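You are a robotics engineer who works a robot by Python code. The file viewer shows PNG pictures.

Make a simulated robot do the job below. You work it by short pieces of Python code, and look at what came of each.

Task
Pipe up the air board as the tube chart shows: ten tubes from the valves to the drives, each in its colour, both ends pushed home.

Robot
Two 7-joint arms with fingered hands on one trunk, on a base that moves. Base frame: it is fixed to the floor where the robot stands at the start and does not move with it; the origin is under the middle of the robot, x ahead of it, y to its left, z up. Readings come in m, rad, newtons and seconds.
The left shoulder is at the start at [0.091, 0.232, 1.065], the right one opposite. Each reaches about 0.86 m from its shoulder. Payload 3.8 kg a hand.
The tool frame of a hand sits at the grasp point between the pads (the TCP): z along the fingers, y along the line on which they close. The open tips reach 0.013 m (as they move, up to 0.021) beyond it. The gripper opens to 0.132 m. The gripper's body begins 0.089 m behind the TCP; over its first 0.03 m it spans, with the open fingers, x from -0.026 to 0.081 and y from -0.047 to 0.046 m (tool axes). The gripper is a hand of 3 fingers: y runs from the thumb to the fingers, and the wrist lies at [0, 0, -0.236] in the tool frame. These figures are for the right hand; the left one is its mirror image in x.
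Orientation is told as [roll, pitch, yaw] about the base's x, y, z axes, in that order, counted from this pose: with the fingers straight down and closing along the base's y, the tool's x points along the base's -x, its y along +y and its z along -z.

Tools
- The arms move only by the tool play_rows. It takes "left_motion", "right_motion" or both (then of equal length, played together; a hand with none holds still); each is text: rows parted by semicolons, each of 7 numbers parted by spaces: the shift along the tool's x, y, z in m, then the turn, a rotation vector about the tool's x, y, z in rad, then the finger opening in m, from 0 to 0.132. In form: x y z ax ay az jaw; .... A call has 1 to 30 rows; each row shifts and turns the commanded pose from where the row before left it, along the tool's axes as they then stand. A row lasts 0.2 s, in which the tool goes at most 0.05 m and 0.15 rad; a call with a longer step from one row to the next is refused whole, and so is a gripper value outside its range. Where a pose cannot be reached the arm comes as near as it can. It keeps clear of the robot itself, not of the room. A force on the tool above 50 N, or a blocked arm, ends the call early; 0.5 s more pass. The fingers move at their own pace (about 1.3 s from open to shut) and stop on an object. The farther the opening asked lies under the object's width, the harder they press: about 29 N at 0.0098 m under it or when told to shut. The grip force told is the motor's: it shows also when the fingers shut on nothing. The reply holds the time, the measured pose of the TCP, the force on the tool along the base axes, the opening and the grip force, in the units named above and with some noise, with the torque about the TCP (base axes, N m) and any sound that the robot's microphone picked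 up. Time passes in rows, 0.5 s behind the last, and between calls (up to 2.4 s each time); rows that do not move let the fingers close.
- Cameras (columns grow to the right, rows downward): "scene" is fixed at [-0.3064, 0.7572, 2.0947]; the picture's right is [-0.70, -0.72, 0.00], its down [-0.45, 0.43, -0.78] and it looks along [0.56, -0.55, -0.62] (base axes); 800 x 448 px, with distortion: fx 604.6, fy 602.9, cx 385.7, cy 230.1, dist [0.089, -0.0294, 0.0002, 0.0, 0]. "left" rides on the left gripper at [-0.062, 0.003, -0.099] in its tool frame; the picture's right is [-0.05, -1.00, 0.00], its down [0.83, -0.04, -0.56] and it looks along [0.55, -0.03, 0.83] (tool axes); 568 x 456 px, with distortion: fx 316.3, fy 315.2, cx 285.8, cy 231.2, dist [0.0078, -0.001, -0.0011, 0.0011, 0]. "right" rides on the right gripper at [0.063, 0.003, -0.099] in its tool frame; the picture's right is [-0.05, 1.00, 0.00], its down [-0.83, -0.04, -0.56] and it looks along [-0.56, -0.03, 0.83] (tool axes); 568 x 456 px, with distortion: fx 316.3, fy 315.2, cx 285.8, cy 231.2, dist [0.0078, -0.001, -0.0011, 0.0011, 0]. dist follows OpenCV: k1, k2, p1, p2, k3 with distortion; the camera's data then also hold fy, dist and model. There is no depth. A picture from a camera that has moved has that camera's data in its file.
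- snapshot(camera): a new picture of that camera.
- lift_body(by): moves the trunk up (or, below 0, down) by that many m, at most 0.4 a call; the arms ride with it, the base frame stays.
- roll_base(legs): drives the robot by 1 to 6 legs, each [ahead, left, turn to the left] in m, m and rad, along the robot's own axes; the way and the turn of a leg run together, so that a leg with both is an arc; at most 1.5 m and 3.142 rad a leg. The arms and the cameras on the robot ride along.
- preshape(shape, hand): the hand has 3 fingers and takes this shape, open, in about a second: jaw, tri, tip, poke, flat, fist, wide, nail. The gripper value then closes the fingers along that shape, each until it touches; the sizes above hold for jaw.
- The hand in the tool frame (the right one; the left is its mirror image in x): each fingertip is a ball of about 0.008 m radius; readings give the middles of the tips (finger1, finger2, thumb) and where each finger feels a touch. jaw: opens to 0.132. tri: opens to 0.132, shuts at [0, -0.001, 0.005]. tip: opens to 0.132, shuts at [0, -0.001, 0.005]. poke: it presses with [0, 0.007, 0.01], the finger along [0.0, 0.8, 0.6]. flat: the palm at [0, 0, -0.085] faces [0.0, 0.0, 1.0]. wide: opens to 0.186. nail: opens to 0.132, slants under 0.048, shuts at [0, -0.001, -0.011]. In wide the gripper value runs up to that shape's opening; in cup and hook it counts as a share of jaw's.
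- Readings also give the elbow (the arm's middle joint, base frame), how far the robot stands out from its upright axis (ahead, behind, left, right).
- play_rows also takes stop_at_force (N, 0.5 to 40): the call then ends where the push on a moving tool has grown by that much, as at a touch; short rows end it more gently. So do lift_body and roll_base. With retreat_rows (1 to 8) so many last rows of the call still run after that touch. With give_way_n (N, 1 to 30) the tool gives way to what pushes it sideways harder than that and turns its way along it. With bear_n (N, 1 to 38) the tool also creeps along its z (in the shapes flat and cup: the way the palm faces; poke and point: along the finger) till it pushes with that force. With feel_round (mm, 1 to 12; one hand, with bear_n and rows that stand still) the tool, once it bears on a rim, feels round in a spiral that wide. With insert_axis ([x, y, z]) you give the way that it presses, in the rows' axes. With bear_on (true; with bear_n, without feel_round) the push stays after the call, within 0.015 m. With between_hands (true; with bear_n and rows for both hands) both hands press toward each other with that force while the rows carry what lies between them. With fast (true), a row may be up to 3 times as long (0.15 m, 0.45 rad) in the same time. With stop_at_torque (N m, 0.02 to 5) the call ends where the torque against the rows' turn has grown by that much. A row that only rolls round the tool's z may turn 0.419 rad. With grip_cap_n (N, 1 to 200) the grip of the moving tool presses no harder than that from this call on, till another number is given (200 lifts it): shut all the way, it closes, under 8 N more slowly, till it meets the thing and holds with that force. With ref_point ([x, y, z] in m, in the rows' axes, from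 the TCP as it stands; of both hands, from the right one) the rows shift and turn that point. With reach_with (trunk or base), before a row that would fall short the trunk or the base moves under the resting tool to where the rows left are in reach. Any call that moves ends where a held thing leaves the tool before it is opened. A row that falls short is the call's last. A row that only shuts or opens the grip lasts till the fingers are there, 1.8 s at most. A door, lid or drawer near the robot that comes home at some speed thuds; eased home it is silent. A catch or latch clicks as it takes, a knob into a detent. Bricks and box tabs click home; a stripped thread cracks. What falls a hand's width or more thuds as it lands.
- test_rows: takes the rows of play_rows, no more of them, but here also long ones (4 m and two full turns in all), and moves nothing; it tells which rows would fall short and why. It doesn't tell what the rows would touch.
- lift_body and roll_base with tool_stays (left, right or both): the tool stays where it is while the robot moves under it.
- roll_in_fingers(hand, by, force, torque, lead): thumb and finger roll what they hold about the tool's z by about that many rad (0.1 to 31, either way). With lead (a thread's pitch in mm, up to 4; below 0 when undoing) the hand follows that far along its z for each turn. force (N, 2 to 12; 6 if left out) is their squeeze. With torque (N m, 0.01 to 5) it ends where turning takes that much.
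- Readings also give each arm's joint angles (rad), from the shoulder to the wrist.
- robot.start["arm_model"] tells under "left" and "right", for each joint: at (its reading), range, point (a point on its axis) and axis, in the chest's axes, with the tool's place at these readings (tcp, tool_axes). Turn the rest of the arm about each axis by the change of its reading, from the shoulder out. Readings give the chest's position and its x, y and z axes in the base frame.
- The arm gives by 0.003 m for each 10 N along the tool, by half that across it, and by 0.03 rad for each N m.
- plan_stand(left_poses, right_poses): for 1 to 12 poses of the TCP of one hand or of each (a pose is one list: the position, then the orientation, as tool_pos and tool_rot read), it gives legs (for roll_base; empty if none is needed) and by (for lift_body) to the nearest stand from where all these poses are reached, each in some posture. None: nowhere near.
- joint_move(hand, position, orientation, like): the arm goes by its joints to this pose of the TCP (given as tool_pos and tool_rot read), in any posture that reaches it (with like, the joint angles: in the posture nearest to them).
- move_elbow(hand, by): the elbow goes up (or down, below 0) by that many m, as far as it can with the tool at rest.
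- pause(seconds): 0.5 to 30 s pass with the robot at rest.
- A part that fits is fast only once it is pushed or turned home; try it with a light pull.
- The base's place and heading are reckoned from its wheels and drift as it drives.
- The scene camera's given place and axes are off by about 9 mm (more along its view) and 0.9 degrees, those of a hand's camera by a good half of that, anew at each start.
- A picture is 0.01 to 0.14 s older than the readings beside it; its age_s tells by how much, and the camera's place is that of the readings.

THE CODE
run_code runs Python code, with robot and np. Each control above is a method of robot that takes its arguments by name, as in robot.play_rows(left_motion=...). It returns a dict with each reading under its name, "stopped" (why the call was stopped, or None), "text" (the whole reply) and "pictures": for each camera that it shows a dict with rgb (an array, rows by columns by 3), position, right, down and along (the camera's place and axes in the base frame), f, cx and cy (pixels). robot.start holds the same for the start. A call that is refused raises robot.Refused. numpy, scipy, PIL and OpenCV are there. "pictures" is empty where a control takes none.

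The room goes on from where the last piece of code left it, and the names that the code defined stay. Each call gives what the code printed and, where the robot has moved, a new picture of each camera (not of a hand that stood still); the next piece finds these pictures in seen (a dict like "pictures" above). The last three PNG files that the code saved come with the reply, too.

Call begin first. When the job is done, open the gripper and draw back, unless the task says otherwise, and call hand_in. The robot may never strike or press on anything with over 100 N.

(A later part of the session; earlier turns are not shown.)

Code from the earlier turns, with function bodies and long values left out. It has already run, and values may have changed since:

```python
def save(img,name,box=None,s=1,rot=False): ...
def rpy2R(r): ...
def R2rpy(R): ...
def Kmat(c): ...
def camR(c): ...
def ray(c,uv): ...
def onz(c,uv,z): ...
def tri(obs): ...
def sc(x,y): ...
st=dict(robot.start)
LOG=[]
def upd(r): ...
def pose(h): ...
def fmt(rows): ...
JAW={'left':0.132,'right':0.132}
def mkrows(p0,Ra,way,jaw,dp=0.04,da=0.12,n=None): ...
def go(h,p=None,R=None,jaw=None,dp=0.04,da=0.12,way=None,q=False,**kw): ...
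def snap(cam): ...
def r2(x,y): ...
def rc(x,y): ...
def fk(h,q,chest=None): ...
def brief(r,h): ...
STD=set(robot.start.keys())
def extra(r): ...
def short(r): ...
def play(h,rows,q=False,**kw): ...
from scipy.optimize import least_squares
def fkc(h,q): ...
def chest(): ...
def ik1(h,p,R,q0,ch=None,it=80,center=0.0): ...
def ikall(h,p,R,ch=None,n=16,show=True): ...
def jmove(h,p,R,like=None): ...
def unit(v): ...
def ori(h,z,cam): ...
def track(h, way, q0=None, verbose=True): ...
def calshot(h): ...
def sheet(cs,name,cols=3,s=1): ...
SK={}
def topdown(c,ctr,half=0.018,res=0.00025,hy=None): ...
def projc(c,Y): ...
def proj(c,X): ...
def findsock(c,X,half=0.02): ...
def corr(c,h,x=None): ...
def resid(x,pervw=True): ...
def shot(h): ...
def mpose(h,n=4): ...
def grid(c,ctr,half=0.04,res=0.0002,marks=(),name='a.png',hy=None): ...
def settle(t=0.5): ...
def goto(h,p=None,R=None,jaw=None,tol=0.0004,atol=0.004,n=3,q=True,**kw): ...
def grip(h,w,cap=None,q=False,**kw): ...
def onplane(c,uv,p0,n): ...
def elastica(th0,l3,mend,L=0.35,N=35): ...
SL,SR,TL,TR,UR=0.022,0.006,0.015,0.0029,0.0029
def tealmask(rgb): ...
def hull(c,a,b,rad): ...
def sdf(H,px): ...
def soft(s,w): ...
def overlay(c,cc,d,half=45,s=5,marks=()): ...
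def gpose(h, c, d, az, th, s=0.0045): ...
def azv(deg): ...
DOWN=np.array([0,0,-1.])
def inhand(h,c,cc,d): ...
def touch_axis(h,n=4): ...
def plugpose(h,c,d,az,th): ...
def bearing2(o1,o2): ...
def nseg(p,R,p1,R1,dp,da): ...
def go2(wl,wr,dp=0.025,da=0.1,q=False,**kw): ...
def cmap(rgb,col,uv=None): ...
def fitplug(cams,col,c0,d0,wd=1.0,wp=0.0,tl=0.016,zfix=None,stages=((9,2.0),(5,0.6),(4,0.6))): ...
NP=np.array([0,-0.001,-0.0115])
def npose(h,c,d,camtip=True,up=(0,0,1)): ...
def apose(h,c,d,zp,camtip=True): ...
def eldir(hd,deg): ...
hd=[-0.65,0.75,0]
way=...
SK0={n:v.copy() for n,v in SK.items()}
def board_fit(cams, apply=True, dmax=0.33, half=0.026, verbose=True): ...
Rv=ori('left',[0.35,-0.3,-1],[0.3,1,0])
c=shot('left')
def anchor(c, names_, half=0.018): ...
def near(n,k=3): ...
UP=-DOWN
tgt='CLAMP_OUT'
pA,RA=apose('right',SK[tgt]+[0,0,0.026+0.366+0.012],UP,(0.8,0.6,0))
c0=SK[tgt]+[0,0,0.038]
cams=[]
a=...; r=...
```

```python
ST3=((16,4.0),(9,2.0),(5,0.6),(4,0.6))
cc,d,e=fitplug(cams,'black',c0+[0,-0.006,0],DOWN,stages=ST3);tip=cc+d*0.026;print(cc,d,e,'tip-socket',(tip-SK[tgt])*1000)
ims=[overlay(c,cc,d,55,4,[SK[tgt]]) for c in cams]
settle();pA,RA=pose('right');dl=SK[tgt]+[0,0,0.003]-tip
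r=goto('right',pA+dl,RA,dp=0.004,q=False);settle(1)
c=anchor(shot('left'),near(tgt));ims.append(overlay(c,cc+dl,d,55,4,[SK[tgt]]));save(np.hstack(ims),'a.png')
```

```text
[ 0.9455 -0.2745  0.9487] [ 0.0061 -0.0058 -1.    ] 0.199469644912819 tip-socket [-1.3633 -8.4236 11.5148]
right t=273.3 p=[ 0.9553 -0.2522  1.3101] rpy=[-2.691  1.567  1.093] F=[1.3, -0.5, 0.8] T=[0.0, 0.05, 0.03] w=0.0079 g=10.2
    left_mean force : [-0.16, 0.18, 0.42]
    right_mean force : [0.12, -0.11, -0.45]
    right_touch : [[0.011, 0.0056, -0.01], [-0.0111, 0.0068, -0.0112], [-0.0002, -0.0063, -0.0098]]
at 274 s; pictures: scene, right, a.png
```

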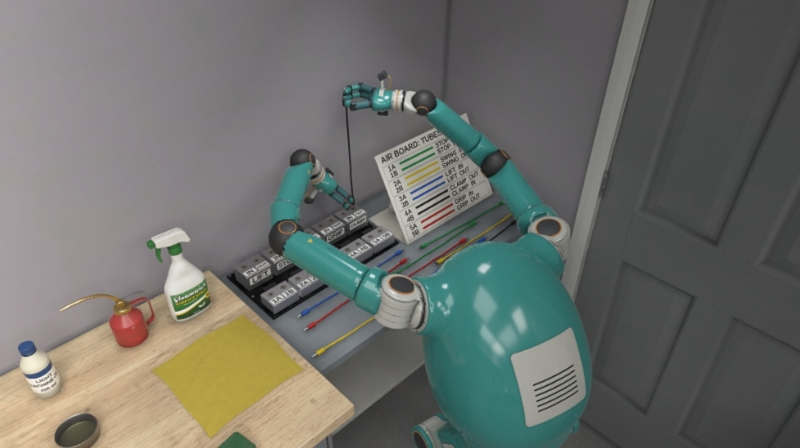

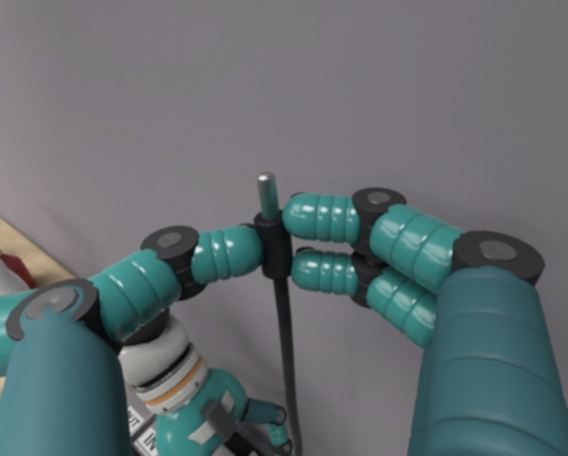

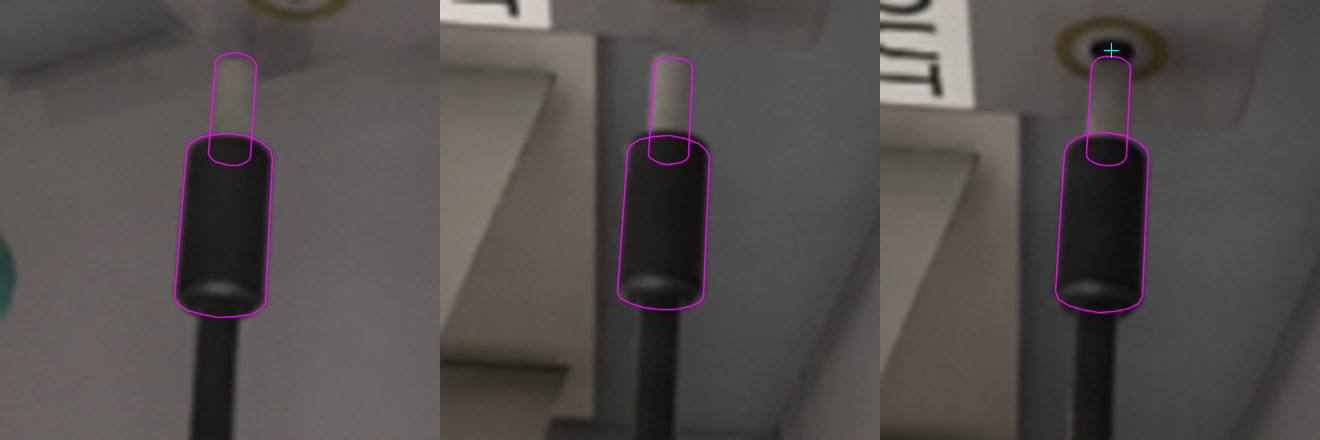

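```python
def wmove(h,v,n=1,hold=1,**kw):
    p,R=pose(h);v=R.T@np.array(v,float)/n
    return play(h,[list(v)+[0,0,0,JAW[h]]]*n+[[0,0,0,0,0,0,JAW[h]]]*hold,q=True,**kw)
ims=[];cs=cc+dl
for i in range(4):
    r=wmove('right',[0,0,-0.004],2);c=anchor(shot('left'),near(tgt))
    cs,ds,e=fitplug([c],'black',cs+[0,0,-0.002],d,wp=0.1,wd=2);print(r['right_tool_pos'],(cs+ds*0.026-SK[tgt])*1000,ds,r.get('heard'))
    ims.append(overlay(c,SK[tgt]+[0,0,0.02],None,45,4,[SK[tgt]]))
save(np.hstack(ims),'a.png')
```

```text
[0.9559, -0.2525, 1.3042] [ 0.748  -5.7236 -4.3032] [ 0.0143  0.0315 -0.9994] None
[0.9537, -0.2514, 1.3002] [-0.98   -6.2222 -4.3082] [ 0.0352 -0.0011 -0.9994] None
[0.9541, -0.2521, 1.2958] [ 0.145  -5.5553 -3.7008] [ 0.0849  0.0037 -0.9964] None
[0.9538, -0.2507, 1.2928] [ 0.4192 -5.2684 -3.4359] [ 0.0969  0.002  -0.9953] None
at 279 s; pictures: scene, right, a.png
```

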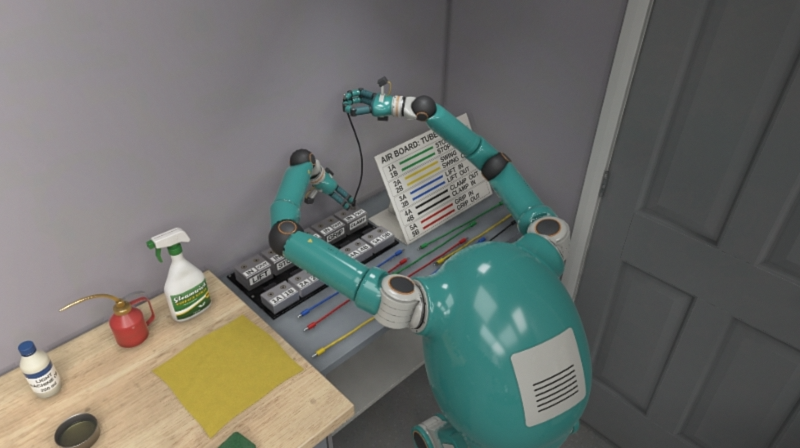

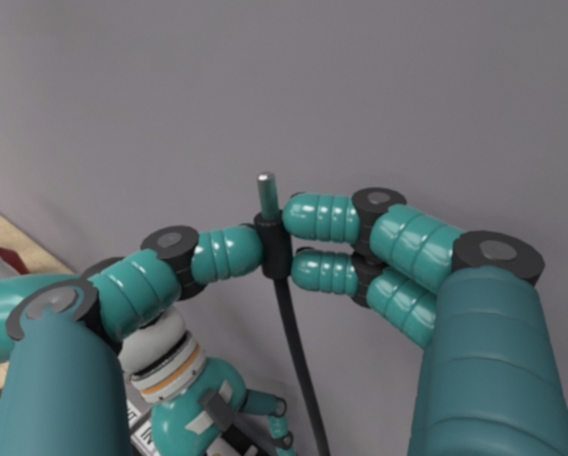

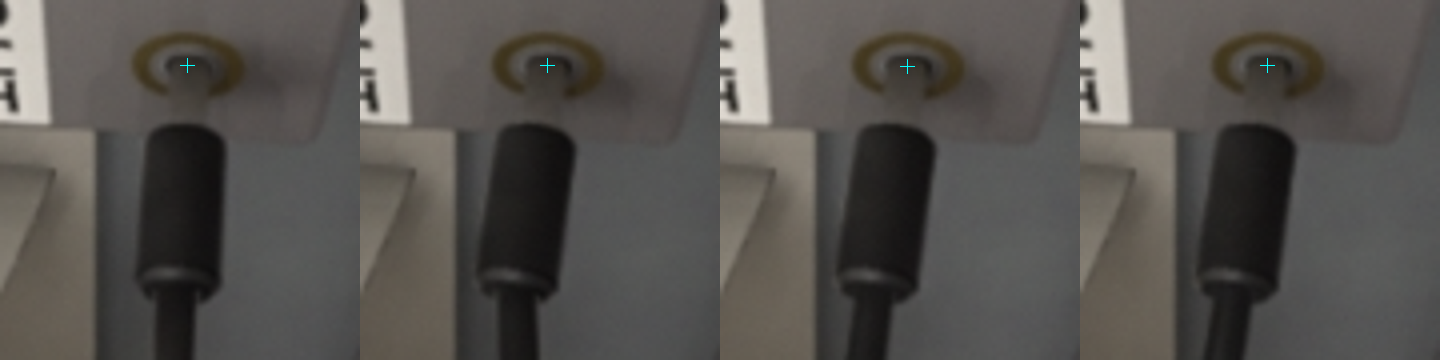

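```python
r=wmove('right',[0,0,0.0105],4);settle();print(st['right_tool_pos'])
cams=[anchor(shot('left'),near(tgt))]
c0=SK[tgt]+[0,0,0.026]
pg,Rg=gpose('left',c0,DOWN,azv(160),np.radians(30));pv=pg+azv(160)*0.035+[0,0,0.012]
r=go('left',pv,Rg,q=True);settle();cams.append(anchor(shot('left'),near(tgt)));print([c['anch'] for c in cams])
cc,d,e=fitplug(cams,'black',c0,DOWN);tip=cc+d*0.026;print(cc,d,e,'tip-socket',(tip-SK[tgt])*1000)
save(np.hstack([overlay(c,cc,d,50,7,[SK[tgt]]) for c in cams]),'a.png')
```

```text
[0.9533, -0.2514, 1.3016]
[(2, [[-0.6, 1.4], [-0.5, 1.0]]), (3, [[0.9, -1.1], [1.3, -1.2], [1.2, -0.8]])]
[ 0.9449 -0.2689  0.9347] [ 0.0652  0.061  -0.996 ] 0.17336484680766076 tip-socket [-0.3963 -1.0753 -2.3827]
at 283 s; pictures: scene, right, left, a.png
```

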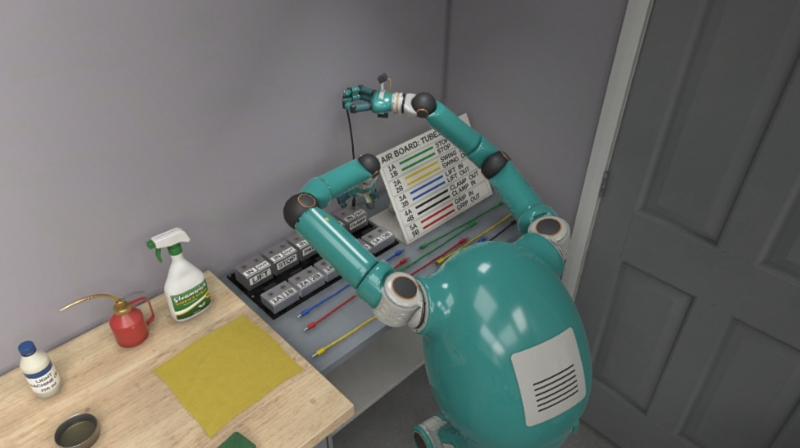

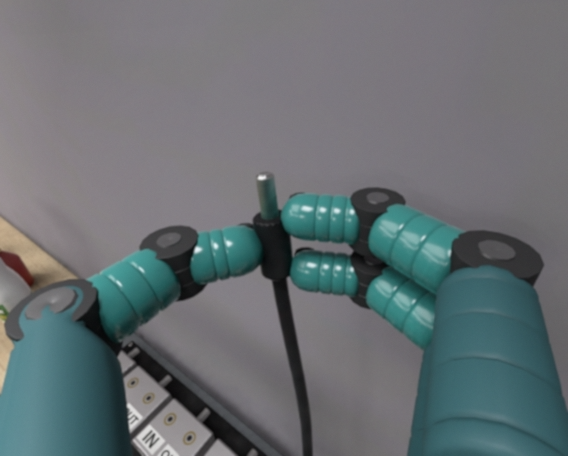

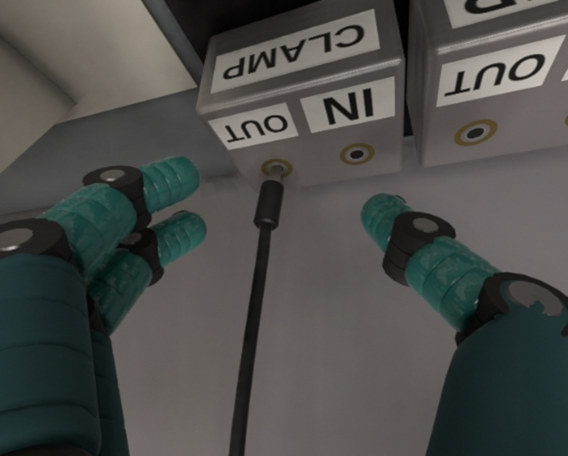

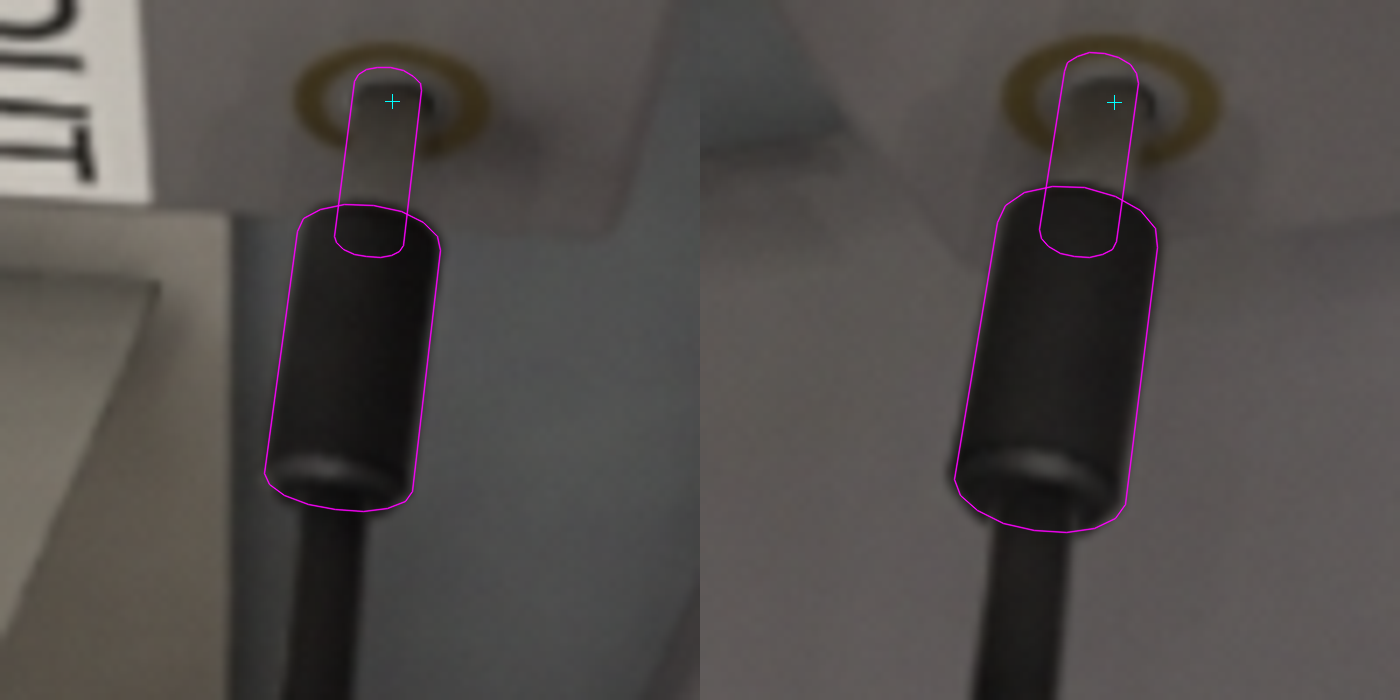

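```python
r=wmove('right',[0,0,0.0025],2);settle()
c0=SK[tgt]+[0,0,0.0236];TH=np.radians(22)
pg,Rg=gpose('left',c0,DOWN,azv(95),TH,s=0.0055)
r=go('left',pg+azv(95)*0.035+[0,0,0.012],Rg,jaw=0.03,q=True);settle()
cA=anchor(shot('left'),near(tgt));print(cA['anch'])
off=np.r_[np.median(cA['anch'][1],0)/1000,0]
r=goto('left',pg+off,Rg,dp=0.01,q=False);print(r['left_joint angles'])
c=anchor(shot('left'),near(tgt));print(c['anch'])
cc,d,e=fitplug([cA,c],'black',c0,DOWN,wp=0.3);print(cc-SK[tgt],d,e)
c1=shot('left');cc1,d1,e=fitplug([c1],'black',cc+off,d,wp=1,wd=3);print('in hand',inhand('left',c1,cc1-d1*0.0055,d1))
save(np.hstack([overlay(c,cc,d,60,5,[SK[tgt]]) for c in (cA,c)]),'a.png')
```

```text
(2, [[0.9, 3.9], [1.1, 3.1]])
left t=291.6 p=[ 0.9517 -0.2599  0.9449] rpy=[-0.001  0.372  1.649] F=[-0.1, 0.4, -0.2] T=[-0.01, 0.0, -0.01] w=0.0292 g=0.0
    left_mean force : [0.0, -0.04, 0.19]
    right_mean force : [0.43, 0.34, -0.12]
    right_touch : [[0.011, 0.0053, -0.0102], [-0.0104, 0.006, -0.011], [0.0, -0.0056, -0.01]]
[2.178, 0.853, -1.389, 1.061, -1.194, 1.354, 1.009]
(2, [[0.1, 2.3], [0.2, 1.9]])
[-0.0007 -0.0066  0.0209] [ 0.0148  0.1112 -0.9937] 0.12684281731653838
in hand (array([0.0069, 0.0062, 0.0099]), array([-0.4683, -0.022 ,  0.8833]))
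at 292 s; pictures: scene, right, left, a.png
```

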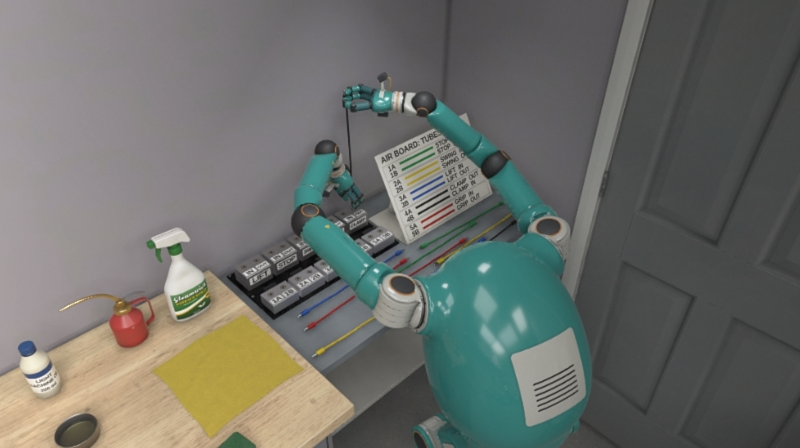

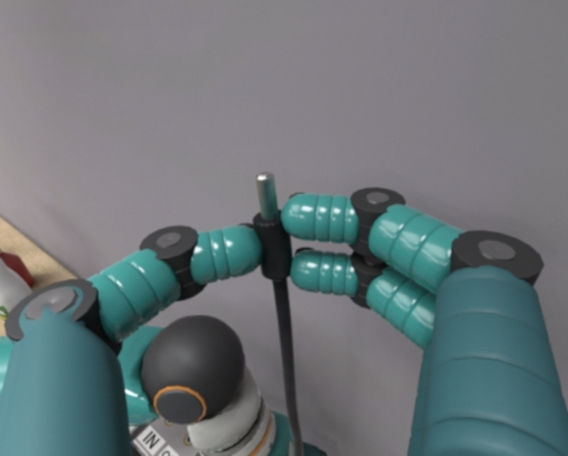

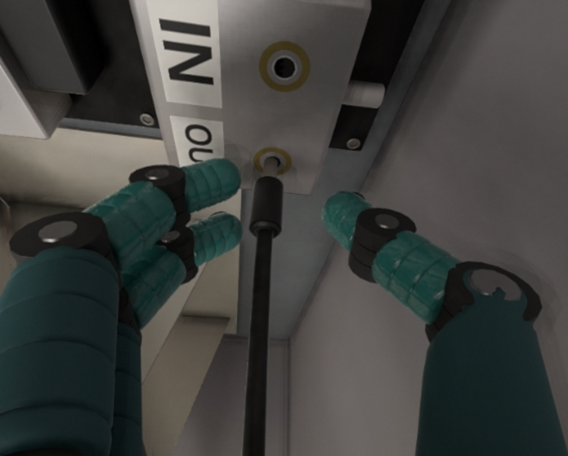

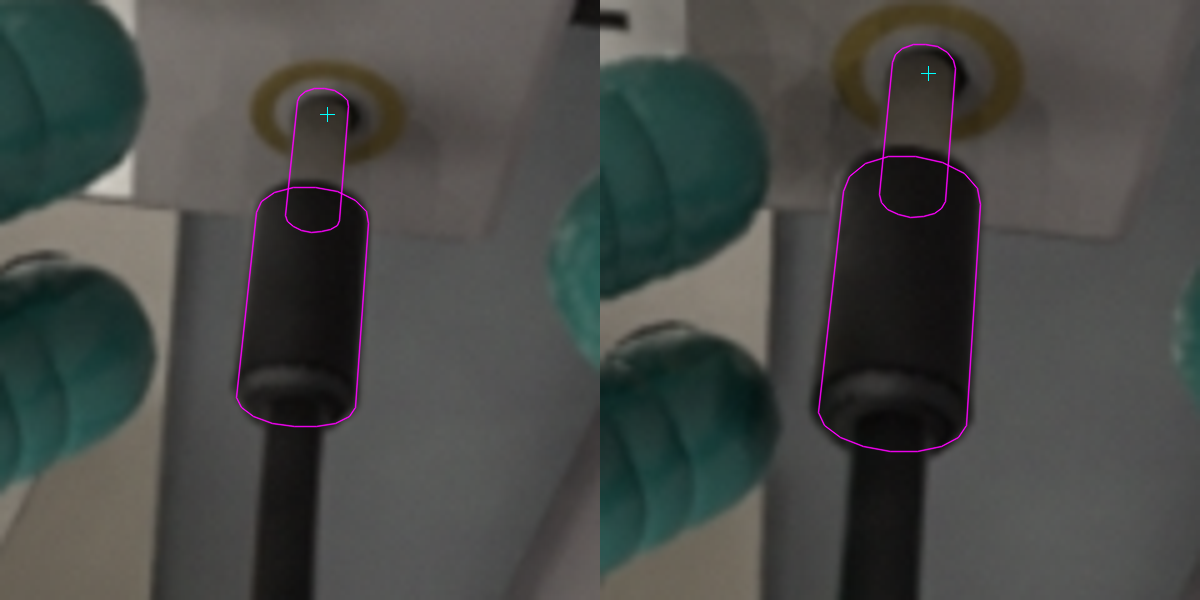

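```python
def anchor(c,names_=None,half=0.02,dmax=0.26,sig=0.002):
    obs=[]
    for n in (names_ or SK):
        if np.linalg.norm(c['position']-SK[n])>dmax: continue
        f=findsock(c,SK[n],half)
        if f and f[1]>0.72: obs.append((n,f[0],f[1]))
    c=dict(c);dl=np.zeros(3);rms=0
    if obs:
        X=np.array([SK[n] for n,_,_ in obs]);U=np.array([u for _,u,_ in obs]);W=np.array([[1 if s>0.85 else 0.4] for _,_,s in obs])
        def f(x): return np.r_[((proj(c,X-x*1e-3)-U)*W).ravel()/0.25,x*1e-3/sig]
        so=least_squares(f,np.zeros(3),loss='soft_l1',f_scale=2);dl=so.x*1e-3;rms=np.abs(so.fun[:-3]).max()*0.25
    c['position']=c['position']+dl;c['tp']=c['tp']+dl;c['dl']=dl
    c['anch']='%d rings dl=%s mm res %.2f px'%(len(obs),np.round(dl*1000,1),rms);return c
c=anchor(shot('left'));print(c['anch'])
print(anchor(corr(cA,'left')|{'tp':cA['tp']})['anch'])
r=goto('left',pg-c['dl'],Rg,q=False)
c=anchor(shot('left'));print(c['anch'],(c['tp']-pg)*1000)
ims=[overlay(c,c0,DOWN,60,4,[SK[tgt]])]
r=grip('left',0.002,cap=8)
c=anchor(shot('left'));ims.append(overlay(c,c0,DOWN,60,4,[SK[tgt]]));save(np.hstack(ims),'a.png')
```

```text
2 rings dl=[-0.2 -1.4  1. ] mm res 0.04 px
3 rings dl=[-1.1 -2.2  1.2] mm res 0.23 px
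left t=295.2 p=[ 0.9499 -0.2636  0.9424] rpy=[-0.001  0.386  1.659] F=[-1.1, 0.3, 0.0] T=[0.0, 0.01, -0.01] w=0.0292 g=0.0
    left_mean force : [-0.47, -0.11, -0.06]
    right_mean force : [0.32, -0.06, -0.44]
    right_touch : [[0.0107, 0.0049, -0.0096], [-0.0113, 0.0069, -0.0105], [0.0005, -0.0058, -0.01]]
2 rings dl=[ 0.8 -2.3  1. ] mm res 0.12 px [ 0.4223 -1.671  -1.1083]
left t=296.9 p=[ 0.9498 -0.2635  0.9423] rpy=[-0.002  0.383  1.66 ] F=[-0.4, 0.8, -0.6] T=[0.02, -0.01, -0.02] w=0.0046 g=5.2
    left_mean force : [0.07, 0.05, 0.04]
    left_touch : [[-0.0073, 0.0067, 0.0074], [0.0069, 0.0048, 0.0034], [-0.0001, -0.0044, 0.0028]]
    right_mean force : [-0.08, -0.12, -0.15]
    right_touch : [[0.0107, 0.005, -0.0096], [-0.0109, 0.0065, -0.0106], [-0.0004, -0.0062, -0.0093]]
    tips [[-0.0119, 0.0099, 0.005], [0.012, 0.0078, 0.005], [0.0001, -0.0118, 0.0035]]
at 297 s; pictures: scene, left, a.png
```

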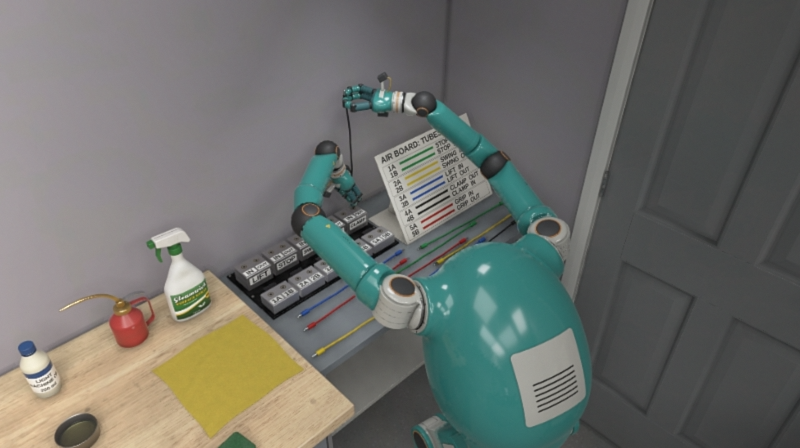

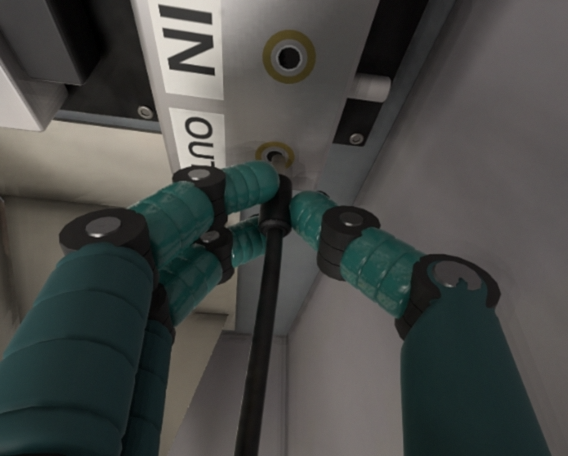

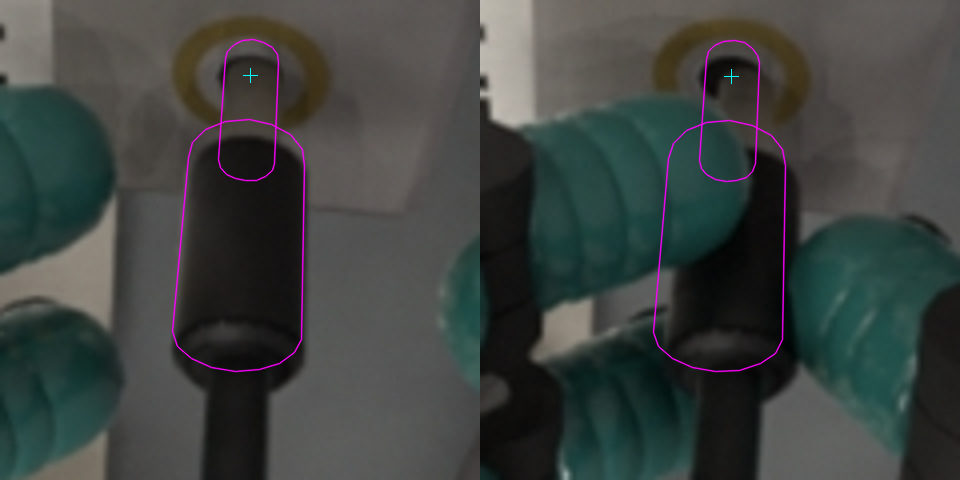

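```python
def wmove2(vl,vr,n=1,hold=2,**kw):
    rows={}
    for h,v in (('left',vl),('right',vr)):
        p,R=pose(h);v=R.T@np.array(v,float)/n;rows[h]=[list(v)+[0,0,0,JAW[h]]]*n+[[0,0,0,0,0,0,JAW[h]]]*hold
    return upd(robot.play_rows(left_motion=fmt(rows['left']),right_motion=fmt(rows['right']),**kw))
def rep(r,h):
    print('  p',np.array(r[h+'_tool_pos']),'F',r.get(h+'_mean force',r[h+'_wrist_force']),'w %.4f g %.1f'%(r[h+'_grip_width'],r[h+'_grasp_force']),r.get('heard',''),r['stopped'] or '',r.get(h+'_touch'))
r=wmove2(pose('left')[1][:,1]*0.0014,[0,0,-0.003],1,3);rep(r,'left')
ims=[]
for i in range(4):
    r=wmove2([0,0,-0.002],[0,0,-0.002],2,3);rep(r,'left')
    c=anchor(shot('left'));ims.append(overlay(c,SK[tgt]+[0,0,0.014],None,50,4,[SK[tgt]]))
    if r['stopped']: break
save(np.hstack(ims),'a.png')
```

```text
p [ 0.9499 -0.2636  0.9424] F [-0.16, 0.43, 0.2] w 0.0045 g 6.2   [[-0.0079, 0.0057, 0.0085], [0.0058, 0.0051, 0.0032], [0.0002, -0.0041, 0.0049]]
  p [ 0.9476 -0.2637  0.9412] F [-0.1, 0.71, 0.55] w 0.0045 g 5.3   [[-0.0076, 0.0057, 0.0075], [0.0061, 0.0049, 0.0028], [-0.0005, -0.0044, 0.0038]]
  p [ 0.9485 -0.2642  0.9394] F [-0.71, 0.69, 1.11] w 0.0045 g 6.1   [[-0.0077, 0.0061, 0.0099], [0.0061, 0.0047, 0.0029], [-0.0003, -0.0039, 0.0041]]
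  p [ 0.9487 -0.2629  0.9384] F [-1.6, 0.82, 3.16] w 0.0039 g 8.2   [[-0.0067, 0.0073, 0.0102], [0.0063, 0.0045, 0.0032], [-0.0005, -0.0035, 0.0029]]
  p [ 0.9485 -0.2628  0.936 ] F [-1.05, 0.94, 2.51] w 0.0039 g 8.1   [[-0.0072, 0.007, 0.0098], [0.0074, 0.0048, 0.0027], [0.0002, -0.0027, 0.0038]]
at 303 s; pictures: scene, right, left, a.png
```

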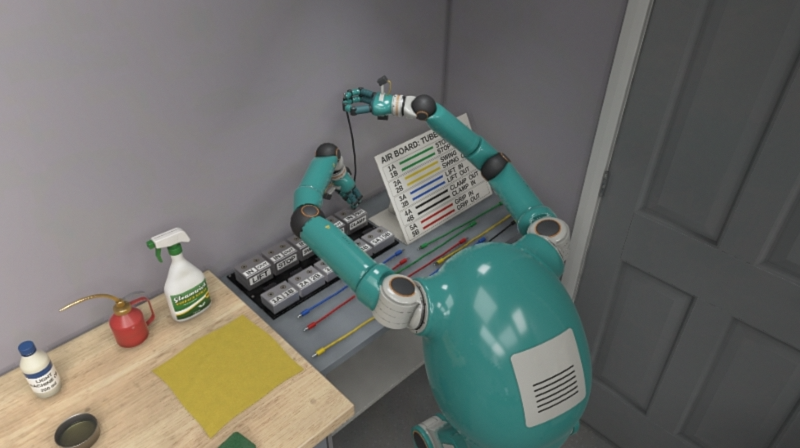

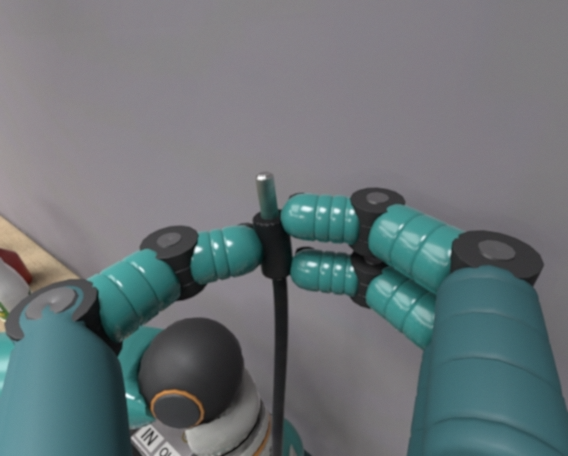

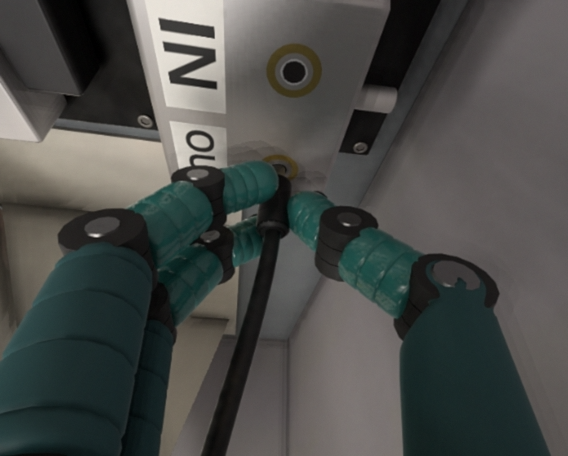

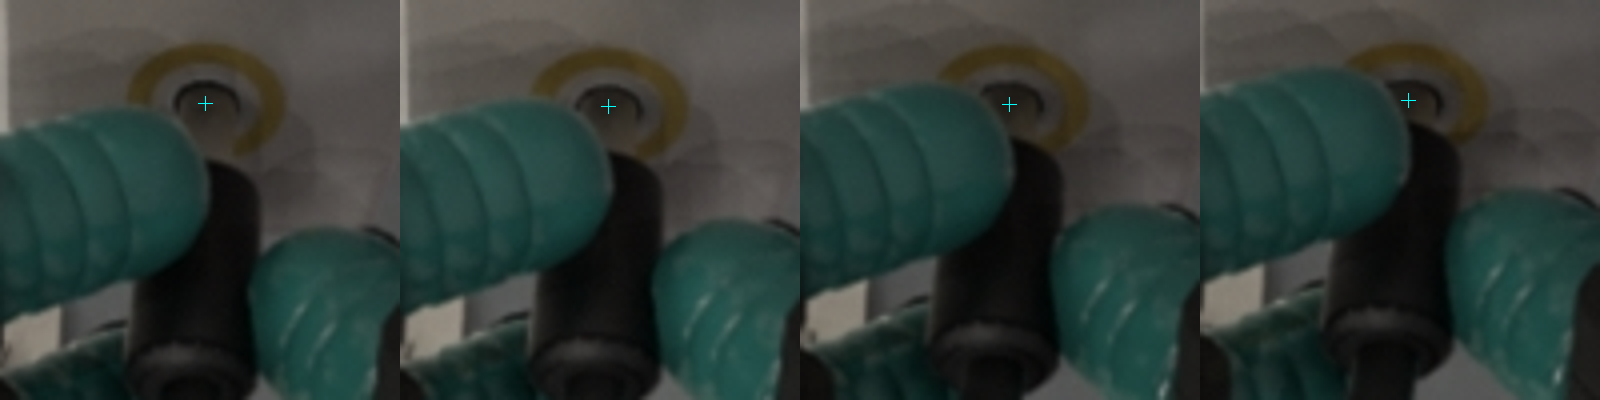

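```python
ims=[]
for i in range(5):
    F=np.array(r.get('left_mean force',[0,0,0]));lat=np.clip(F[:2]*0.00015,-0.0004,0.0004)
    r=wmove2([lat[0],lat[1],-0.002],[0,0,-0.001],2,3);rep(r,'left')
    c=anchor(shot('left'));ims.append(overlay(c,SK[tgt]+[0,0,0.012],None,50,4,[SK[tgt]]))
    if r['stopped'] or r.get('heard') or r['left_mean force'][2]>14: break
save(np.hstack(ims),'a.png')
```

```text
p [ 0.9487 -0.2626  0.9341] F [-2.24, 1.06, 2.38] w 0.0039 g 7.8   [[-0.0064, 0.0074, 0.0109], [0.007, 0.0053, 0.0031], [0.0008, -0.0029, 0.0028]]
  p [ 0.9496 -0.2638  0.9332] F [-1.45, 1.51, 5.02] w 0.0039 g 7.6   [[-0.0073, 0.0071, 0.0101], [0.0069, 0.005, 0.0025], [-0.0003, -0.0028, 0.0027]]
  p [ 0.9485 -0.2621  0.9336] F [-2.03, 1.33, 6.6] w 0.0041 g 7.6   [[-0.0073, 0.0074, 0.012], [0.0069, 0.0051, 0.0031], [0.0005, -0.0028, 0.0029]]
  p [ 0.9492 -0.262   0.9306] F [-0.74, -0.17, 8.93] w 0.0044 g 8.3   [[-0.0072, 0.0073, 0.0099], [0.0064, 0.005, 0.003], [0.0004, -0.0026, 0.0028]]
  p [ 0.9479 -0.2632  0.931 ] F [0.18, 0.2, 10.51] w 0.0050 g 8.0   [[-0.0076, 0.0072, 0.0103], [0.0067, 0.0052, 0.0035], [-0.0008, -0.002, 0.0039]]
at 309 s; pictures: scene, right, left, a.png
```

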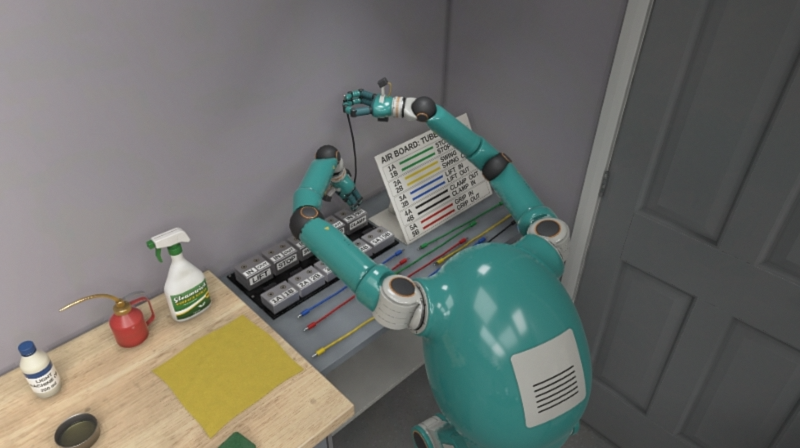

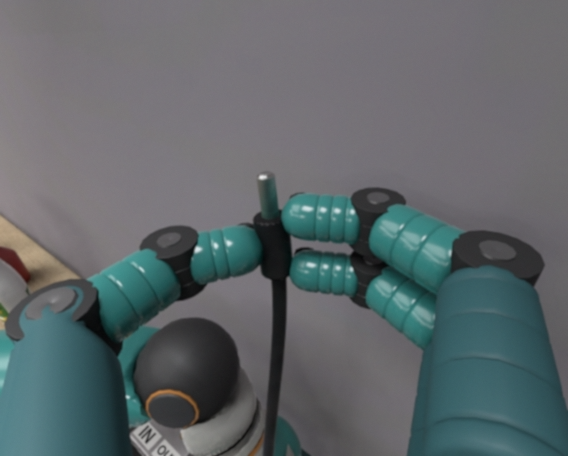

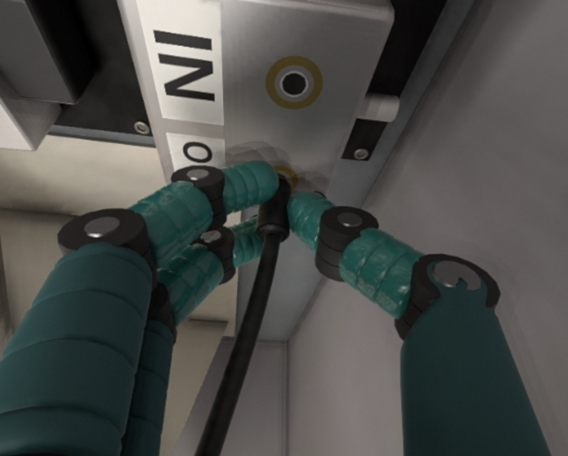

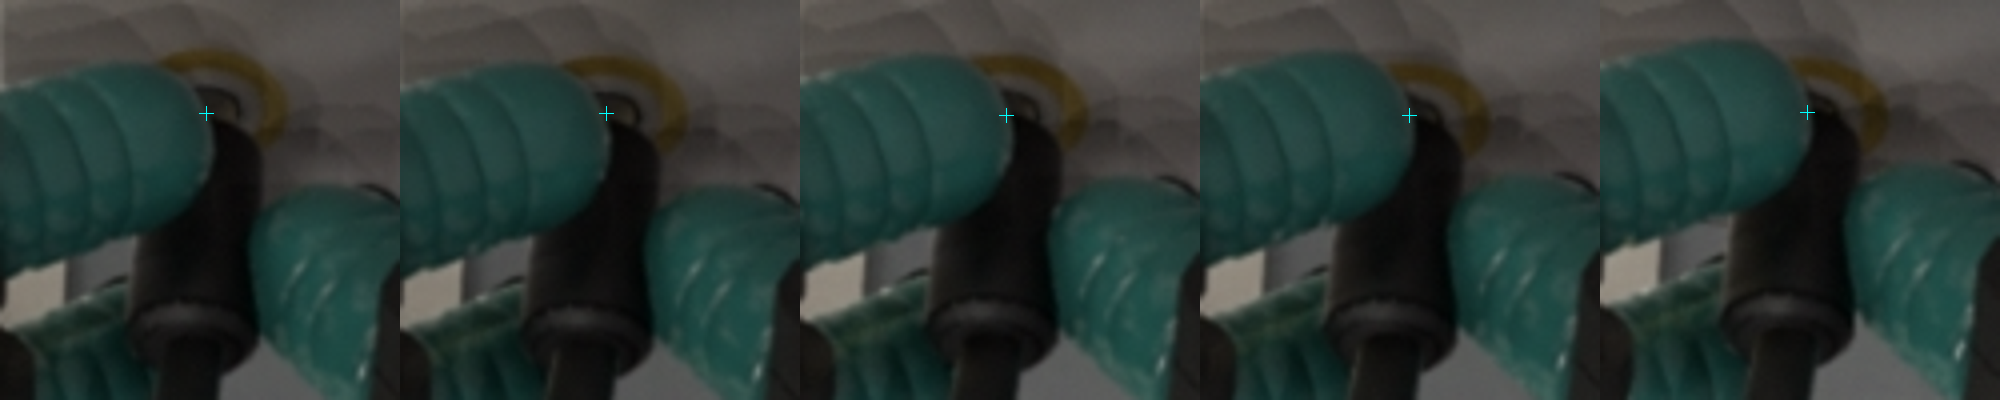

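```python
r=wmove('left',[0,0,0.003],2,3);rep(r,'left')
r=grip('left',0.022,q=True);settle();rep(st,'left')
def depthfit(c,col,n,hs=np.arange(-0.002,0.016,0.00025)):
    # gap between sleeve and block for an upright plug on the socket's axis
    m=cmap(c['rgb'],col,proj(c,SK[n]+[0,0,0.013])[0]);o=tealmask(c['rgb']);X=SK[n]
    H=hull(c,X+[0,0,-0.002],X+[0,0,0.042],SR);lo=np.maximum(H.min(0)-6,0).astype(int);hi=np.minimum(H.max(0)+6,[567,455]).astype(int)
    U,V=np.meshgrid(np.arange(lo[0],hi[0]+1),np.arange(lo[1],hi[1]+1));px=np.c_[U.ravel(),V.ravel()];px=px[(sdf(H,px)<3)&~o[px[:,1],px[:,0]]];val=m[px[:,1],px[:,0]]
    def f(x):
        a=X+[0,0,x[0]*1e-3];d=unit([x[1]*0.02,x[2]*0.02,1]);a=a+d*0.008*[1,1,0]
        s=np.minimum(sdf(hull(c,a,a+d*SL,SR+0.0002),px),sdf(hull(c,a+d*SL,a+d*0.05,UR),px));return np.r_[soft(s,0.6)-val,x[1:]*1.0]
    g=min(hs[::4]*1e3,key=lambda g:(f(np.array([g,0,0]))**2).sum())
    so=least_squares(lambda x:f(x-20),np.array([g,0,0])+20,diff_step=1e-3,loss='soft_l1',f_scale=0.4);x=so.x-20
    d=unit([x[1]*0.02,x[2]*0.02,1]);return x[0],X+[0,0,x[0]*1e-3]+d*0.008*[1,1,0]+d*SL/2,-d
c=anchor(shot('left'));print(c['anch']);g,cc,d=depthfit(c,'black',tgt);print('gap mm',g,d)
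save(overlay(c,cc,d,60,6,[SK[tgt]]),'a.png')
```

```text
p [ 0.9479 -0.2633  0.9308] F [-1.06, 1.04, 5.93] w 0.0054 g 8.5   [[-0.0061, 0.0066, 0.0097], [0.0069, 0.0046, 0.0029], [-0.0005, -0.0038, 0.004]]
  p [ 0.9479 -0.2632  0.9315] F [0.49, -0.29, -0.2] w 0.0234 g 0.1 thud  [[-0.0061, 0.0066, 0.0097], [0.0069, 0.0046, 0.0029], [-0.0005, -0.0038, 0.004]]
1 rings dl=[-0.6 -1.6  0.8] mm res 0.02 px
gap mm 3.87399383936582 [ 0.0364  0.0092 -0.9993]
at 313 s; pictures: scene, right, left, a.png
```

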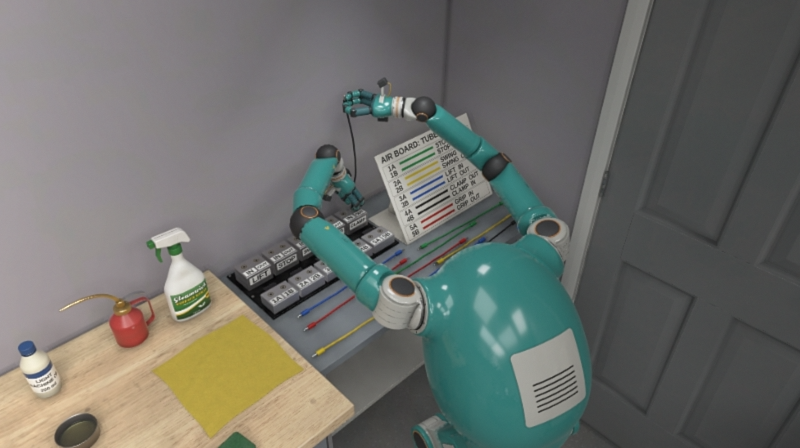

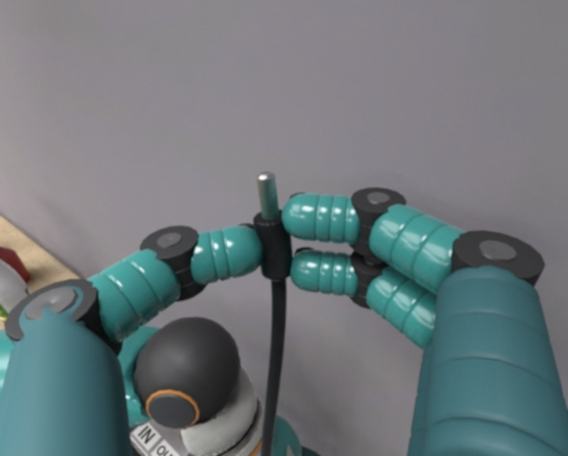

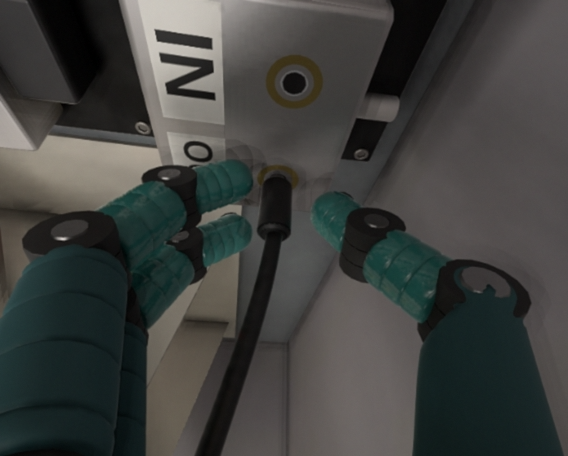

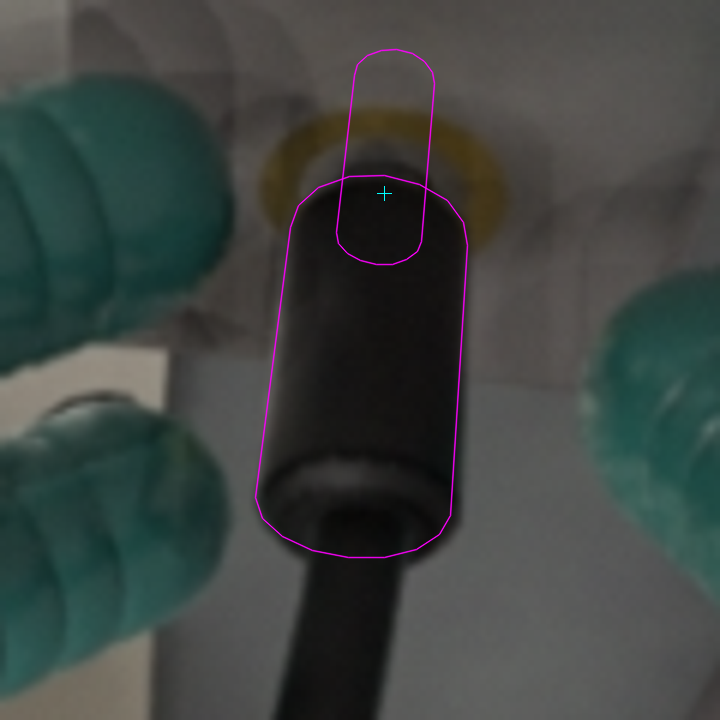

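```python
def upd(r):
    for k in list(st):
        if k not in STD: del st[k]
    for k,v in r.items():
        if k!='pictures': st[k]=v
    if r.get('heard'): LOG.append((r['t'],r['heard']))
    return r
GP=np.array([0,0.0027,0.0046])
pg,Rg=gpose('left',SK[tgt]+[0,0,g*1e-3+0.011],DOWN,azv(95),np.radians(20),s=0.0055)
r=goto('left',pg-c['dl'],Rg,q=False)
c=anchor(shot('left'));print(c['anch'],(c['tp']-pg)*1000)
r=grip('left',0.001,cap=10)
ims=[]
for i in range(7):
    F=np.array(r.get('left_mean force',[0,0,0]));lat=np.clip(F[:2]*0.00015,-0.0004,0.0004)
    r=wmove('left',[lat[0],lat[1],-0.002],1,3);rep(r,'left')
    c=anchor(shot('left'));ims.append(overlay(c,SK[tgt]+[0,0,0.012],None,50,3,[SK[tgt]]))
    if r['stopped'] or r.get('heard') or r['left_mean force'][2]>20: break
save(np.hstack(ims),'a.png')
```

```text
left t=316.3 p=[ 0.95   -0.263   0.9353] rpy=[-0.006  0.347  1.658] F=[0.6, 0.0, 0.0] T=[-0.01, -0.03, 0.0] w=0.0234 g=0.0
    left_mean force : [-0.41, -0.35, 0.02]
    right_mean force : [0.04, -0.2, 0.03]
    right_touch : [[0.0112, 0.0053, -0.0102], [-0.0109, 0.006, -0.0109], [0.0002, -0.006, -0.0098]]
1 rings dl=[ 0.2 -1.1  0.6] mm res 0.01 px [0.6227 0.3006 0.0146]
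left t=318.0 p=[ 0.9502 -0.2631  0.9351] rpy=[-0.006  0.347  1.658] F=[0.3, -0.5, 0.9] T=[0.01, 0.04, -0.05] w=0.0032 g=6.7
    left_mean force : [0.24, -0.15, 0.3]
    left_touch : [[-0.0076, 0.0083, 0.0073], [0.0059, 0.0062, 0.0019], [-0.0007, -0.002, 0.0029]]
    right_mean force : [0.11, 0.11, 0.12]
    right_touch : [[0.0119, 0.0045, -0.0095], [-0.0104, 0.0063, -0.0111], [-0.0004, -0.0068, -0.01]]
    tips [[-0.0117, 0.0122, 0.005], [0.0119, 0.0055, 0.0046], [0.0002, -0.009, 0.0048]]
  p [ 0.9502 -0.2628  0.9347] F [0.72, -1.09, 1.89] w 0.0025 g 10.0   [[-0.0071, 0.0068, 0.006], [0.0056, 0.0057, 0.0008], [-0.0016, -0.0021, 0.0036]]
  p [ 0.9488 -0.2625  0.9352] F [1.05, -0.37, 5.09] w 0.0020 g 10.0   [[-0.0063, 0.0083, 0.0068], [0.0059, 0.0056, 0.0005], [-0.0012, -0.0019, 0.0031]]
  p [ 0.9486 -0.2627  0.9348] F [1.25, 0.06, 7.65] w 0.0020 g 10.1   [[-0.0079, 0.0082, 0.0068], [0.0064, 0.0059, 0.001], [-0.0015, -0.002, 0.0029]]
  p [ 0.9501 -0.2628  0.9345] F [0.85, -0.34, 10.4] w 0.0021 g 10.1   [[-0.0073, 0.0087, 0.0082], [0.0058, 0.0067, 0.001], [-0.0007, -0.0025, 0.0029]]
  p [ 0.9499 -0.263   0.9341] F [0.85, 0.26, 12.29] w 0.0021 g 9.6   [[-0.0073, 0.0081, 0.009], [0.006, 0.0058, 0.0], [-0.0004, -0.0022, 0.0029]]
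  p [ 0.95   -0.2629  0.9321] F [0.77, 0.38, 14.16] w 0.0022 g 9.9   [[-0.006, 0.0094, 0.0088], [0.0073, 0.0064, 0.0009], [-0.0014, -0.0015, 0.0026]]
  p [ 0.9498 -0.2631  0.9283] F [1.15, 0.7, 12.58] w 0.0022 g 9.8 snap  [[-0.0102, 0.0088, 0.0097], [0.0063, 0.0066, 0.0007], [-0.0011, -0.002, 0.0028]]
at 324 s; pictures: scene, right, left
```

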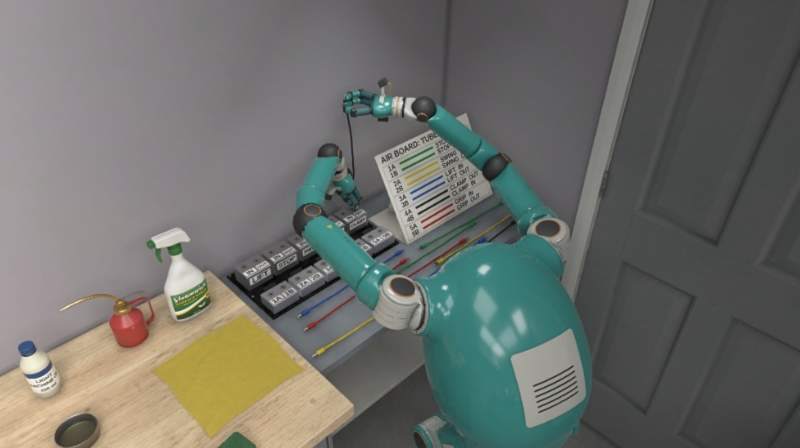

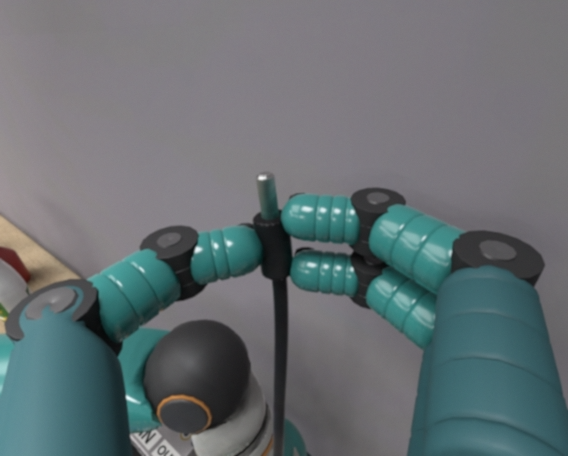

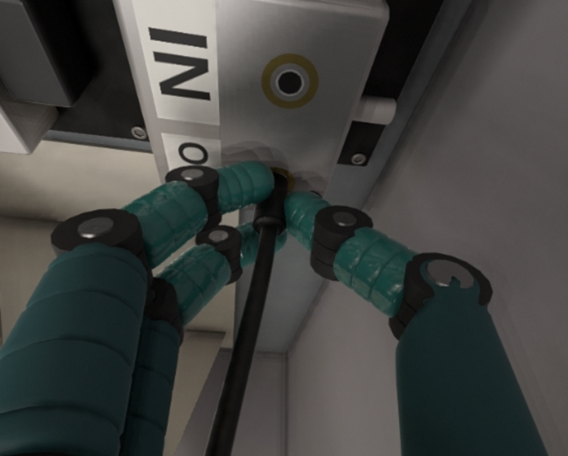

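```python
for i in range(7):
    r=wmove('left',[0,0,0.0025],1,2);rep(r,'left')
    if r['left_mean force'][2]<-3.5: break
r=grip('left',0.024,q=True);settle();rep(st,'left')
r=goto('left',pg+[0,0.012,0.004],Rg)
c=anchor(shot('left'));print(c['anch']);g,cc,d=depthfit(c,'black',tgt);print('gap mm',g,d)
save(overlay(c,cc,d,60,6,[SK[tgt]]),'a.png')
```

```text
p [ 0.9499 -0.2631  0.9283] F [1.22, 0.53, 9.31] w 0.0022 g 10.0   [[-0.0082, 0.0089, 0.0095], [0.0061, 0.0059, 0.0008], [-0.0013, -0.0017, 0.0029]]
  p [ 0.9498 -0.2629  0.9286] F [2.15, -0.76, 5.14] w 0.0016 g 10.2   [[-0.0071, 0.0083, 0.0076], [0.006, 0.0069, 0.0013], [-0.0009, -0.0024, 0.0036]]
  p [ 0.9494 -0.2639  0.9283] F [0.43, -1.1, 2.22] w 0.0015 g 10.2   [[-0.0069, 0.0082, 0.0085], [0.0055, 0.0061, 0.0012], [-0.0016, -0.0004, 0.0029]]
  p [ 0.9494 -0.264   0.9287] F [-0.1, -0.75, 0.07] w 0.0024 g 6.8   [[-0.0065, 0.0087, 0.0073], [0.0059, 0.0051, 0.0011], [-0.0014, -0.0006, 0.003]]
  p [ 0.9497 -0.264   0.9301] F [1.56, -0.73, 0.05] w 0.0028 g 7.2   [[-0.0068, 0.0084, 0.0069], [0.0061, 0.0061, 0.0019], [-0.0009, -0.0016, 0.0037]]
  p [ 0.9505 -0.2651  0.9323] F [-0.24, 0.67, -2.63] w 0.0022 g 10.8   [[-0.0068, 0.01, 0.0092], [0.0067, 0.0071, 0.0013], [-0.0009, -0.0014, 0.0029]]
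  p [ 0.9496 -0.2632  0.9344] F [-0.28, 0.0, -4.24] w 0.0017 g 10.3   [[-0.007, 0.0084, 0.0077], [0.0055, 0.0065, 0.0021], [-0.0012, -0.002, 0.0023]]
  p [ 0.9488 -0.2638  0.9349] F [-0.31, -0.02, -0.21] w 0.0245 g 0.1   None
1 rings dl=[ 0.3 -1.7  0.9] mm res 0.01 px
gap mm 1.7549416198524526 [ 0.0435  0.0086 -0.999 ]
at 336 s; pictures: scene, right, left, a.png
```

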